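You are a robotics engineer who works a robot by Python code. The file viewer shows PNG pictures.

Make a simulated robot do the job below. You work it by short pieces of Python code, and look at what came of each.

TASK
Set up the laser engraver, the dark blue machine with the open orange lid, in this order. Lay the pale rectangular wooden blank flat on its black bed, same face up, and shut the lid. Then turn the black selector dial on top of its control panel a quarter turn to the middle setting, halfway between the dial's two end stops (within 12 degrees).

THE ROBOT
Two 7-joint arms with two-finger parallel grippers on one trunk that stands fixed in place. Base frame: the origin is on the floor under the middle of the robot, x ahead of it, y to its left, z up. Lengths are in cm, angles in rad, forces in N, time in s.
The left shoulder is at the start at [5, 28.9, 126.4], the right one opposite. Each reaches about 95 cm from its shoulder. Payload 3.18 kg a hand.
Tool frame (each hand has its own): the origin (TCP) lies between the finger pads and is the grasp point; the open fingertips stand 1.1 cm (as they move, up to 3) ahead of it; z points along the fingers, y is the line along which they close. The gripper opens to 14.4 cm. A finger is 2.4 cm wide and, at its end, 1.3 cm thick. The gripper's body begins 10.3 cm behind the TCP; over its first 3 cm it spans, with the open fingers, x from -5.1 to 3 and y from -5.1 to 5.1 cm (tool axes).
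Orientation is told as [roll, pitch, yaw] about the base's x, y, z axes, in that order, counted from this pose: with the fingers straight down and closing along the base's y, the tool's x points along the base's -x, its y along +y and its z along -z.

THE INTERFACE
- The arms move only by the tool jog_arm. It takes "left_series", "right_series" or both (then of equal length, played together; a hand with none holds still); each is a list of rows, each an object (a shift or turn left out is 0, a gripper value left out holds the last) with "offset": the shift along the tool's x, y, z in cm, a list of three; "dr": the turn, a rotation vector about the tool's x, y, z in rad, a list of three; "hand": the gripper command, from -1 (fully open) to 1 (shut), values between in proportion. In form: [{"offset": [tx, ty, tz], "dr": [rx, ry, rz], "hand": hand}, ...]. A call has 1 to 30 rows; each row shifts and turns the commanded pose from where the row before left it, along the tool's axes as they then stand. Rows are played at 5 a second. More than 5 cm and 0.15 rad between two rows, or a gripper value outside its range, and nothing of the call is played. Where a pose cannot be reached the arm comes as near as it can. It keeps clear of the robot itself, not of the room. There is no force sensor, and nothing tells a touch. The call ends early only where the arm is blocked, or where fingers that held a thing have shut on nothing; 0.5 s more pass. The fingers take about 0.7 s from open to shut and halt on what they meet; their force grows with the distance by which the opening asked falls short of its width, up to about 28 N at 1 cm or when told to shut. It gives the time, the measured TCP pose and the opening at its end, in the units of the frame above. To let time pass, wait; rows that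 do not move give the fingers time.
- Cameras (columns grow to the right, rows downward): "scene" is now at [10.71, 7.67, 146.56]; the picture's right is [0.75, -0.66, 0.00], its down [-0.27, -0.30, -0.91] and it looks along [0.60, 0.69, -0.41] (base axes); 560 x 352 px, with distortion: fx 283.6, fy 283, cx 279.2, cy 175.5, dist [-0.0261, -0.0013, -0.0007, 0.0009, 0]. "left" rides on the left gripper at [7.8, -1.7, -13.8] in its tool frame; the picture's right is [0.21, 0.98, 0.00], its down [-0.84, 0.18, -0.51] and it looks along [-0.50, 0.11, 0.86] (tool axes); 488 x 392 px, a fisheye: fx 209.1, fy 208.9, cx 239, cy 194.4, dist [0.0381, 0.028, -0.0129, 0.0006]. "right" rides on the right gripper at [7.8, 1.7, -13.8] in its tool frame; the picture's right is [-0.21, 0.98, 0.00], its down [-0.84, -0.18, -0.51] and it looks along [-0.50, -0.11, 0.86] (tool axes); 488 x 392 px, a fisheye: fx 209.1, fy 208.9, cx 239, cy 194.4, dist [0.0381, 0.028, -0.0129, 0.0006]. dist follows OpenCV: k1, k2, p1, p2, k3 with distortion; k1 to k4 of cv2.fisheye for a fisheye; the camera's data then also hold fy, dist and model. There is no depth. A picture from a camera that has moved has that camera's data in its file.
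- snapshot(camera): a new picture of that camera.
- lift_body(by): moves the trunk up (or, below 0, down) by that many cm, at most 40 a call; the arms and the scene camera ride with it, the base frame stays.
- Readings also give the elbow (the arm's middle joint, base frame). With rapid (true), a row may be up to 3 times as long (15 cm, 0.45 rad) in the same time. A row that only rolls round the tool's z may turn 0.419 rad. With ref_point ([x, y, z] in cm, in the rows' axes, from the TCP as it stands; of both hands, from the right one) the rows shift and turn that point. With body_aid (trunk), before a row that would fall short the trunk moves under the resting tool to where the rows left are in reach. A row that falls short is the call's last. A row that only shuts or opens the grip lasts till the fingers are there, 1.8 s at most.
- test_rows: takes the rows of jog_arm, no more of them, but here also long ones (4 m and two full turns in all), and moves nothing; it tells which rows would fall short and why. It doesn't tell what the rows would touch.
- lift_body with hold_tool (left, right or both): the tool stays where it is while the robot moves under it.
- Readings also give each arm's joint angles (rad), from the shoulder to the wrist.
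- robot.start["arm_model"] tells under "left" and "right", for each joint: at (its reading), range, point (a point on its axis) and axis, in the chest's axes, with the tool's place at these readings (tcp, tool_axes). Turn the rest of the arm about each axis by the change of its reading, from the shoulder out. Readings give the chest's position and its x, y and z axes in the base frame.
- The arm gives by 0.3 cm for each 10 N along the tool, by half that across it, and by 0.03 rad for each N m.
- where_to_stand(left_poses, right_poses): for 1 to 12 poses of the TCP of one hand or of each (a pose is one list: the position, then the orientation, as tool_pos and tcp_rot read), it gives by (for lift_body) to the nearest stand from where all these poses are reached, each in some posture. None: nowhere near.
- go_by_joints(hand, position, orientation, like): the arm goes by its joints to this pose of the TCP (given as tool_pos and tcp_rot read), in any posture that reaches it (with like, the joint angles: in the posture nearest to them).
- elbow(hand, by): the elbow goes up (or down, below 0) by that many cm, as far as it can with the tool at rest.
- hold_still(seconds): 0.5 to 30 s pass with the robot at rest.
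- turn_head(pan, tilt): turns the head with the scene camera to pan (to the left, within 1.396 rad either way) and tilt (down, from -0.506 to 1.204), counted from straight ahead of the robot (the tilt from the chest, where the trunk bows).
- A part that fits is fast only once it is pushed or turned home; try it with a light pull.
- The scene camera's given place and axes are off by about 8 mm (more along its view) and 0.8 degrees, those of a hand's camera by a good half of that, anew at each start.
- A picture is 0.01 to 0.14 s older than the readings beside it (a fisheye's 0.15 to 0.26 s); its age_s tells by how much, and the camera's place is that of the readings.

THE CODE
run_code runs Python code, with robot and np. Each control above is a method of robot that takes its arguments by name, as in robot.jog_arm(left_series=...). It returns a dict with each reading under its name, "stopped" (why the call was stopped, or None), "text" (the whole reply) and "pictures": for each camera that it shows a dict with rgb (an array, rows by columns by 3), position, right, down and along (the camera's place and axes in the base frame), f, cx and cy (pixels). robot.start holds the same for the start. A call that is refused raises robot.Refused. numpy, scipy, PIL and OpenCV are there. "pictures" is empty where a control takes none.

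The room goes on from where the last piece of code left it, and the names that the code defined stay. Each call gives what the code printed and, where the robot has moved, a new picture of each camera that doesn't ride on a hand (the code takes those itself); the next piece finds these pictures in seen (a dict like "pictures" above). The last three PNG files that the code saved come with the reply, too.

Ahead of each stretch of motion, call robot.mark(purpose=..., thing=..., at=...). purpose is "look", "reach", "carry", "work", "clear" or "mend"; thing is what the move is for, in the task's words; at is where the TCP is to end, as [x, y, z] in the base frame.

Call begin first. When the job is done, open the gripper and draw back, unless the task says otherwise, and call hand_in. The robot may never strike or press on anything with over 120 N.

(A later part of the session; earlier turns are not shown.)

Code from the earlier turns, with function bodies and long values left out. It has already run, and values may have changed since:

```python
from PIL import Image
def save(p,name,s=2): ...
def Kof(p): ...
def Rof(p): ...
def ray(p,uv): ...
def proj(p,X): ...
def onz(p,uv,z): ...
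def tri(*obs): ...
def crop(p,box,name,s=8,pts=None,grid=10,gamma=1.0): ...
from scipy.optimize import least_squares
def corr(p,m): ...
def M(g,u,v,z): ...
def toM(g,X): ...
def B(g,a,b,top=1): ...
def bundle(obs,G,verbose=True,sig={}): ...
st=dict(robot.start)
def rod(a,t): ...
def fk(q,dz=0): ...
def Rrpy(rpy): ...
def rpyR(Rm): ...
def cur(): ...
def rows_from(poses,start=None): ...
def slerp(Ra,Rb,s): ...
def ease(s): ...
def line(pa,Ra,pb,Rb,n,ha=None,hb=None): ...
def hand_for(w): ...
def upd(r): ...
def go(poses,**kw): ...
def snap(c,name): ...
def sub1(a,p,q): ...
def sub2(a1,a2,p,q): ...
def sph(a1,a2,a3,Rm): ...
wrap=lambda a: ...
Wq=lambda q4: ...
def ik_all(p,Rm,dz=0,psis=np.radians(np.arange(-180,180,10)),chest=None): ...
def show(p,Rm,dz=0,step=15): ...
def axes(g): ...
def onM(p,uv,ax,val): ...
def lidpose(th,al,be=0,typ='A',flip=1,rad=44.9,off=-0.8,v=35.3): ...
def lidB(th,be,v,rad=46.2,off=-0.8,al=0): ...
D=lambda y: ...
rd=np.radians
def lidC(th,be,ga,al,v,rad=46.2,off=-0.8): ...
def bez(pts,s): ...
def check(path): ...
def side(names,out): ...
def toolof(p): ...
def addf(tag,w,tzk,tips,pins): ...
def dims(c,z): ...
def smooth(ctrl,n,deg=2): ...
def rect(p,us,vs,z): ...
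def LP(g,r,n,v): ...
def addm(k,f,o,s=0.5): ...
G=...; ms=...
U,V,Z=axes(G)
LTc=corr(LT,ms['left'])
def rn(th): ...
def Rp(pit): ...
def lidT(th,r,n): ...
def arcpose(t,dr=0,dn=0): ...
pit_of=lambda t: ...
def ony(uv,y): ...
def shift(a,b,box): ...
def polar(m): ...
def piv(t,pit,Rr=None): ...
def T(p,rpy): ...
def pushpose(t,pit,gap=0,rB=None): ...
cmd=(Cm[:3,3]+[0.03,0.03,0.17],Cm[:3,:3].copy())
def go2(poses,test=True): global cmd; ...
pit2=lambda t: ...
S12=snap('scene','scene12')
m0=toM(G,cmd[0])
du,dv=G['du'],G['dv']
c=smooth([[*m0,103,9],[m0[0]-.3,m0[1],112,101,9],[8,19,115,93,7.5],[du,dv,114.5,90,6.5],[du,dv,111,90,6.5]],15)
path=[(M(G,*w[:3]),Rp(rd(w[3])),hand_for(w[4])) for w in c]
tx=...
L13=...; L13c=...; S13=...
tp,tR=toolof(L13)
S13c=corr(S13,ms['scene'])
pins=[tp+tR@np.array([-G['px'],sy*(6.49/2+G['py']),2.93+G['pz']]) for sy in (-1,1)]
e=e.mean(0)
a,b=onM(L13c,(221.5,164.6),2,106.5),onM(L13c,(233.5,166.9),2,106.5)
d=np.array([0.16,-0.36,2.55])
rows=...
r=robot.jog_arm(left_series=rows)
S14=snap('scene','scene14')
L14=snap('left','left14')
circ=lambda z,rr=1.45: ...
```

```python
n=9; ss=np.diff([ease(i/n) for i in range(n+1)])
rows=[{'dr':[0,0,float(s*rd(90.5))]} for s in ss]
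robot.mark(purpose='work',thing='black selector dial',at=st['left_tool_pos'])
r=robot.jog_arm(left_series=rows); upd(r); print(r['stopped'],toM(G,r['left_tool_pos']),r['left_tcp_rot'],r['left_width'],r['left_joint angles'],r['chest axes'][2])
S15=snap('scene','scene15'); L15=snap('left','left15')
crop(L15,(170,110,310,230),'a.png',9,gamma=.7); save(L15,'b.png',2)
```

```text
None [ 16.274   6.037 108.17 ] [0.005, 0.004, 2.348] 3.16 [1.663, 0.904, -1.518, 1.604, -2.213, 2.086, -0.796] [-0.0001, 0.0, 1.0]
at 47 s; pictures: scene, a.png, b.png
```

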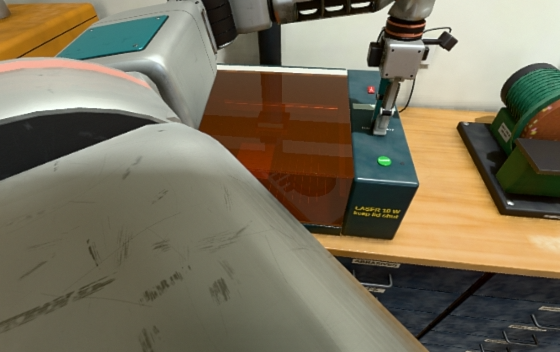

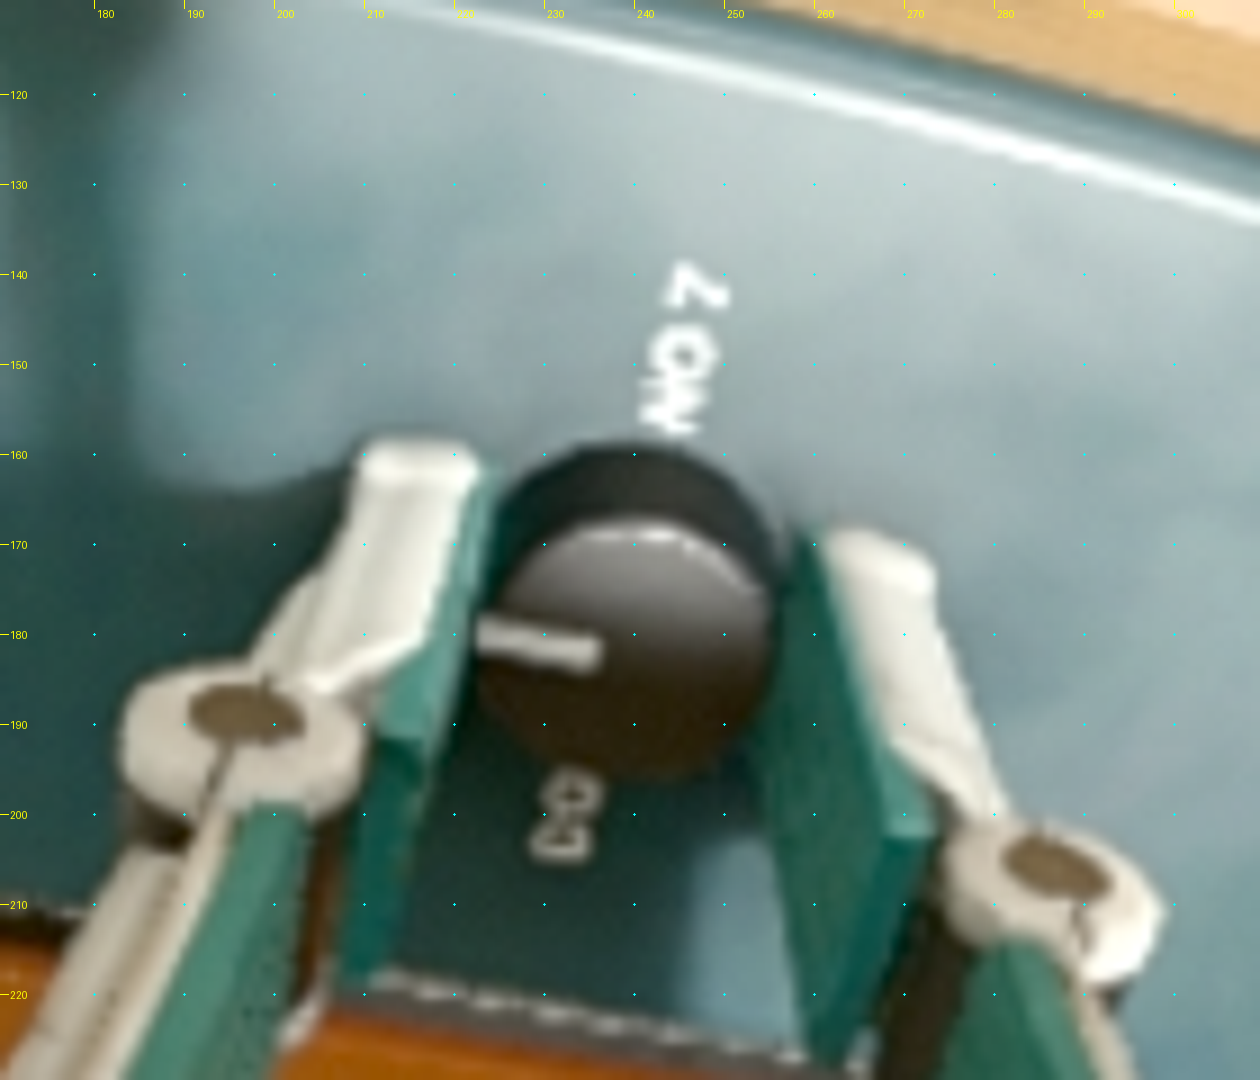

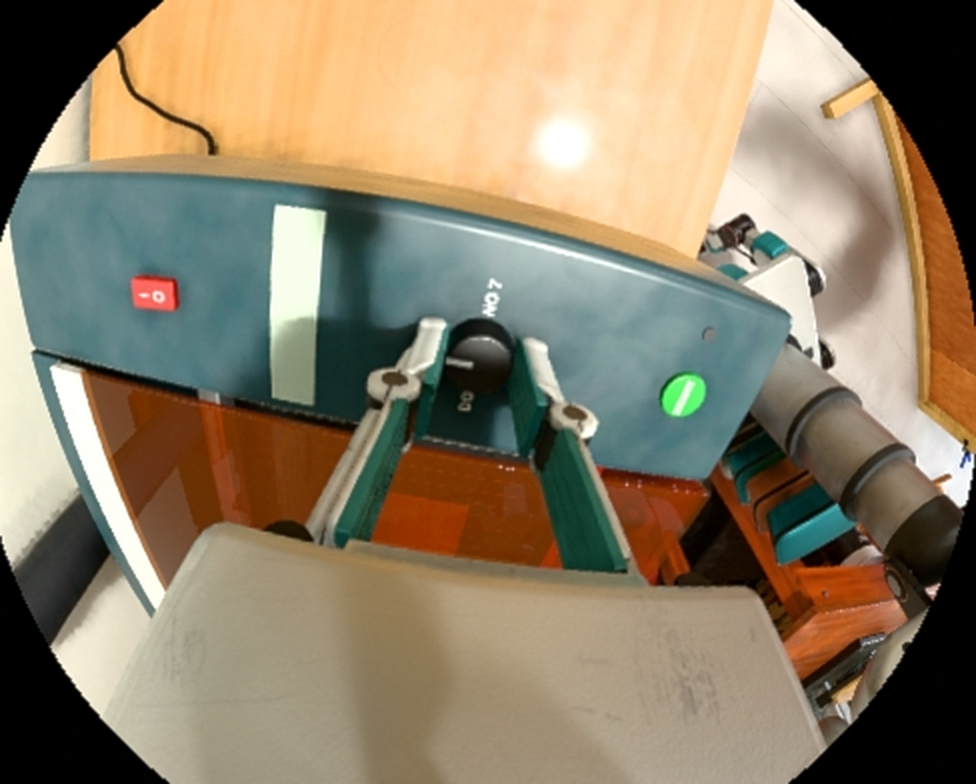

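```python
n=5; ss=np.diff([ease(i/n) for i in range(n+1)])
rows=[{'hand':hand_for(6)}]+[{'offset':[0,0,float(-12*s)],'hand':hand_for(w)} for s,w in zip(ss,(7,9,12,14.4,14.4))]
tx=robot.test_rows(left_series=rows)['text']; print(tx)
if tx.startswith('every'):
    robot.mark(purpose='clear',thing='black selector dial',at=(cur()[0]+12*Z).round(1).tolist())
    r=robot.jog_arm(left_series=rows); upd(r); print(r['stopped'],r['left_tool_pos'],r['left_width'])
    S16=snap('scene','scene16'); R16=snap('right','right16'); L16=snap('left','left16'); L16c=corr(L16,ms['left'])
    us=np.arange(21,11,-.02); vs2=np.arange(10.8,.8,-.02)
    A=rect(L16c,us,vs2,106.6).clip(0,255); Image.fromarray(A.astype(np.uint8)).save('a.png')
    gmap=A.mean(2); uu,vv=np.meshgrid(us,vs2,indexing='ij'); print(gmap[np.hypot(uu-16,vv-5.8)<1.2].min(),gmap[np.hypot(uu-16,vv-5.8)<1.2].max())
    save(L16,'b.png',2); crop(S16,(200,50,430,250),'c.png',5,grid=50)
    print('lid edge shift since pressed',shift(S12,S16,(325,215,350,238)),'panel',shift(S12,S16,(370,150,410,190)))
```

```text
every row is in reach
None [57.22, 36.21, 120.31] 14.37
76.26931818336476 255.0
lid edge shift since pressed [-0.29  0.12] panel [0.19 0.33]
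at 49 s; pictures: scene, a.png, b.png, c.png
```

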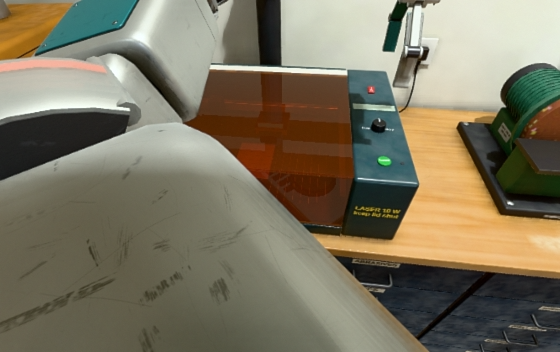

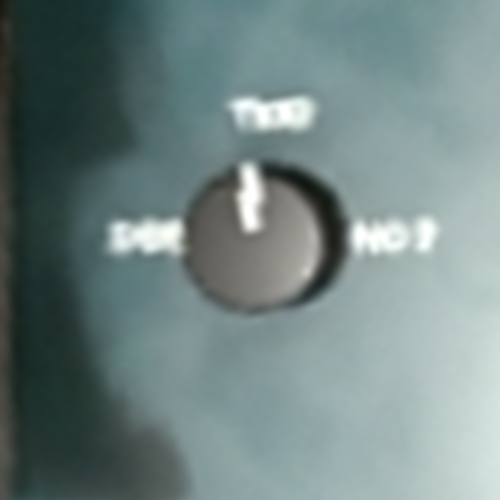

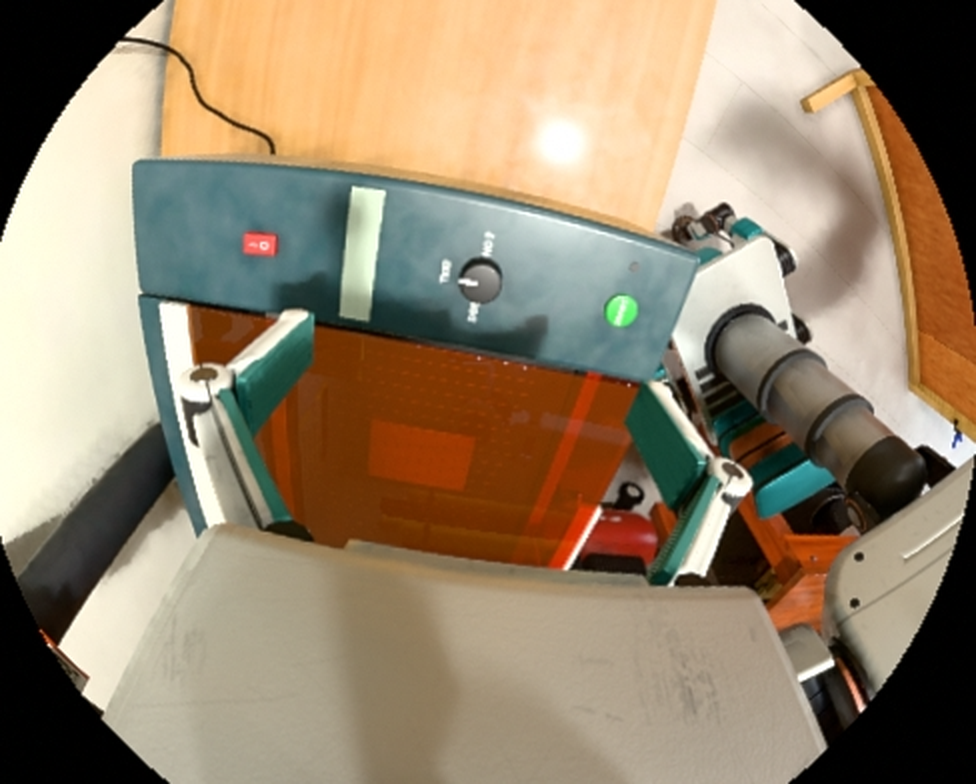

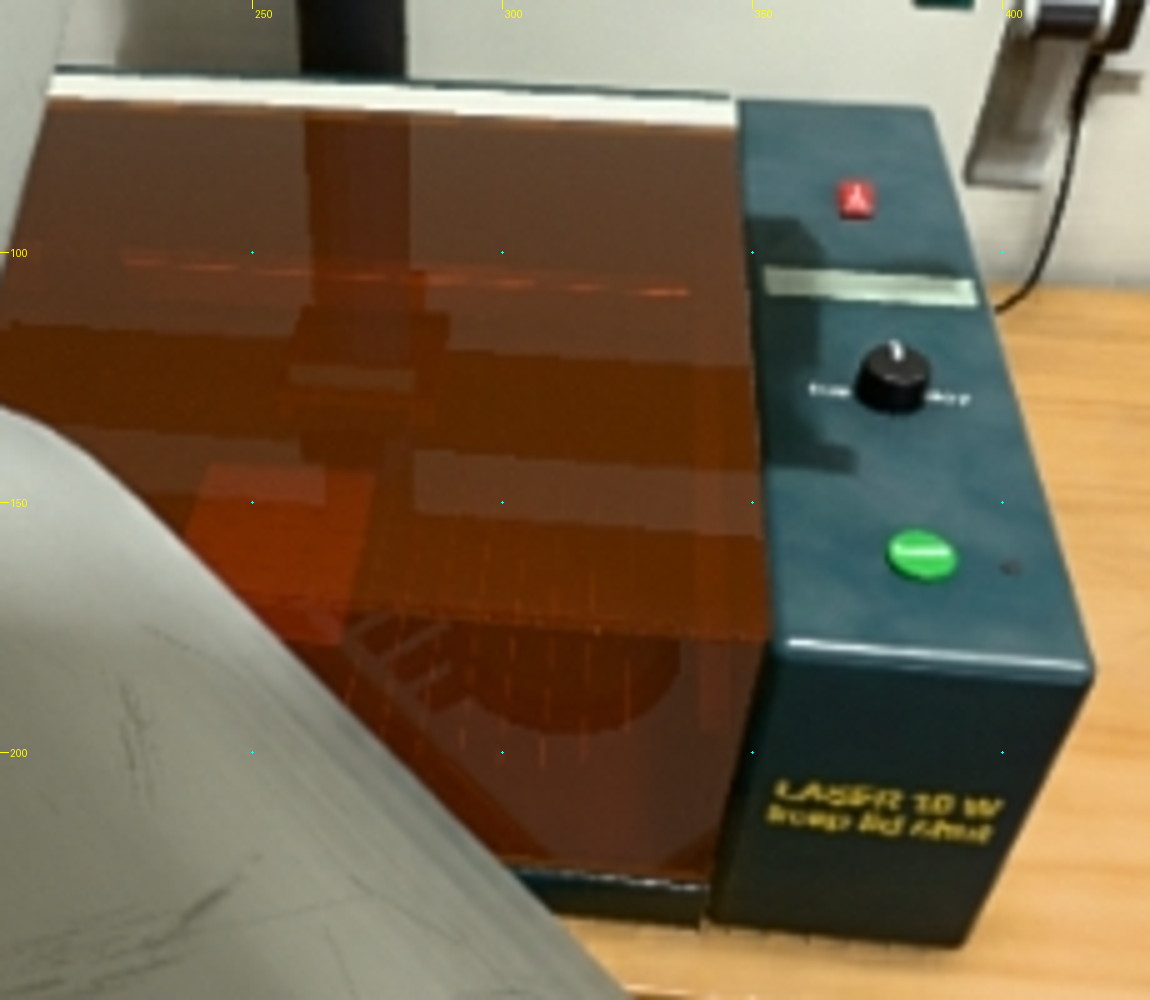

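Request:
hand_in()

```text
Handed in.
```

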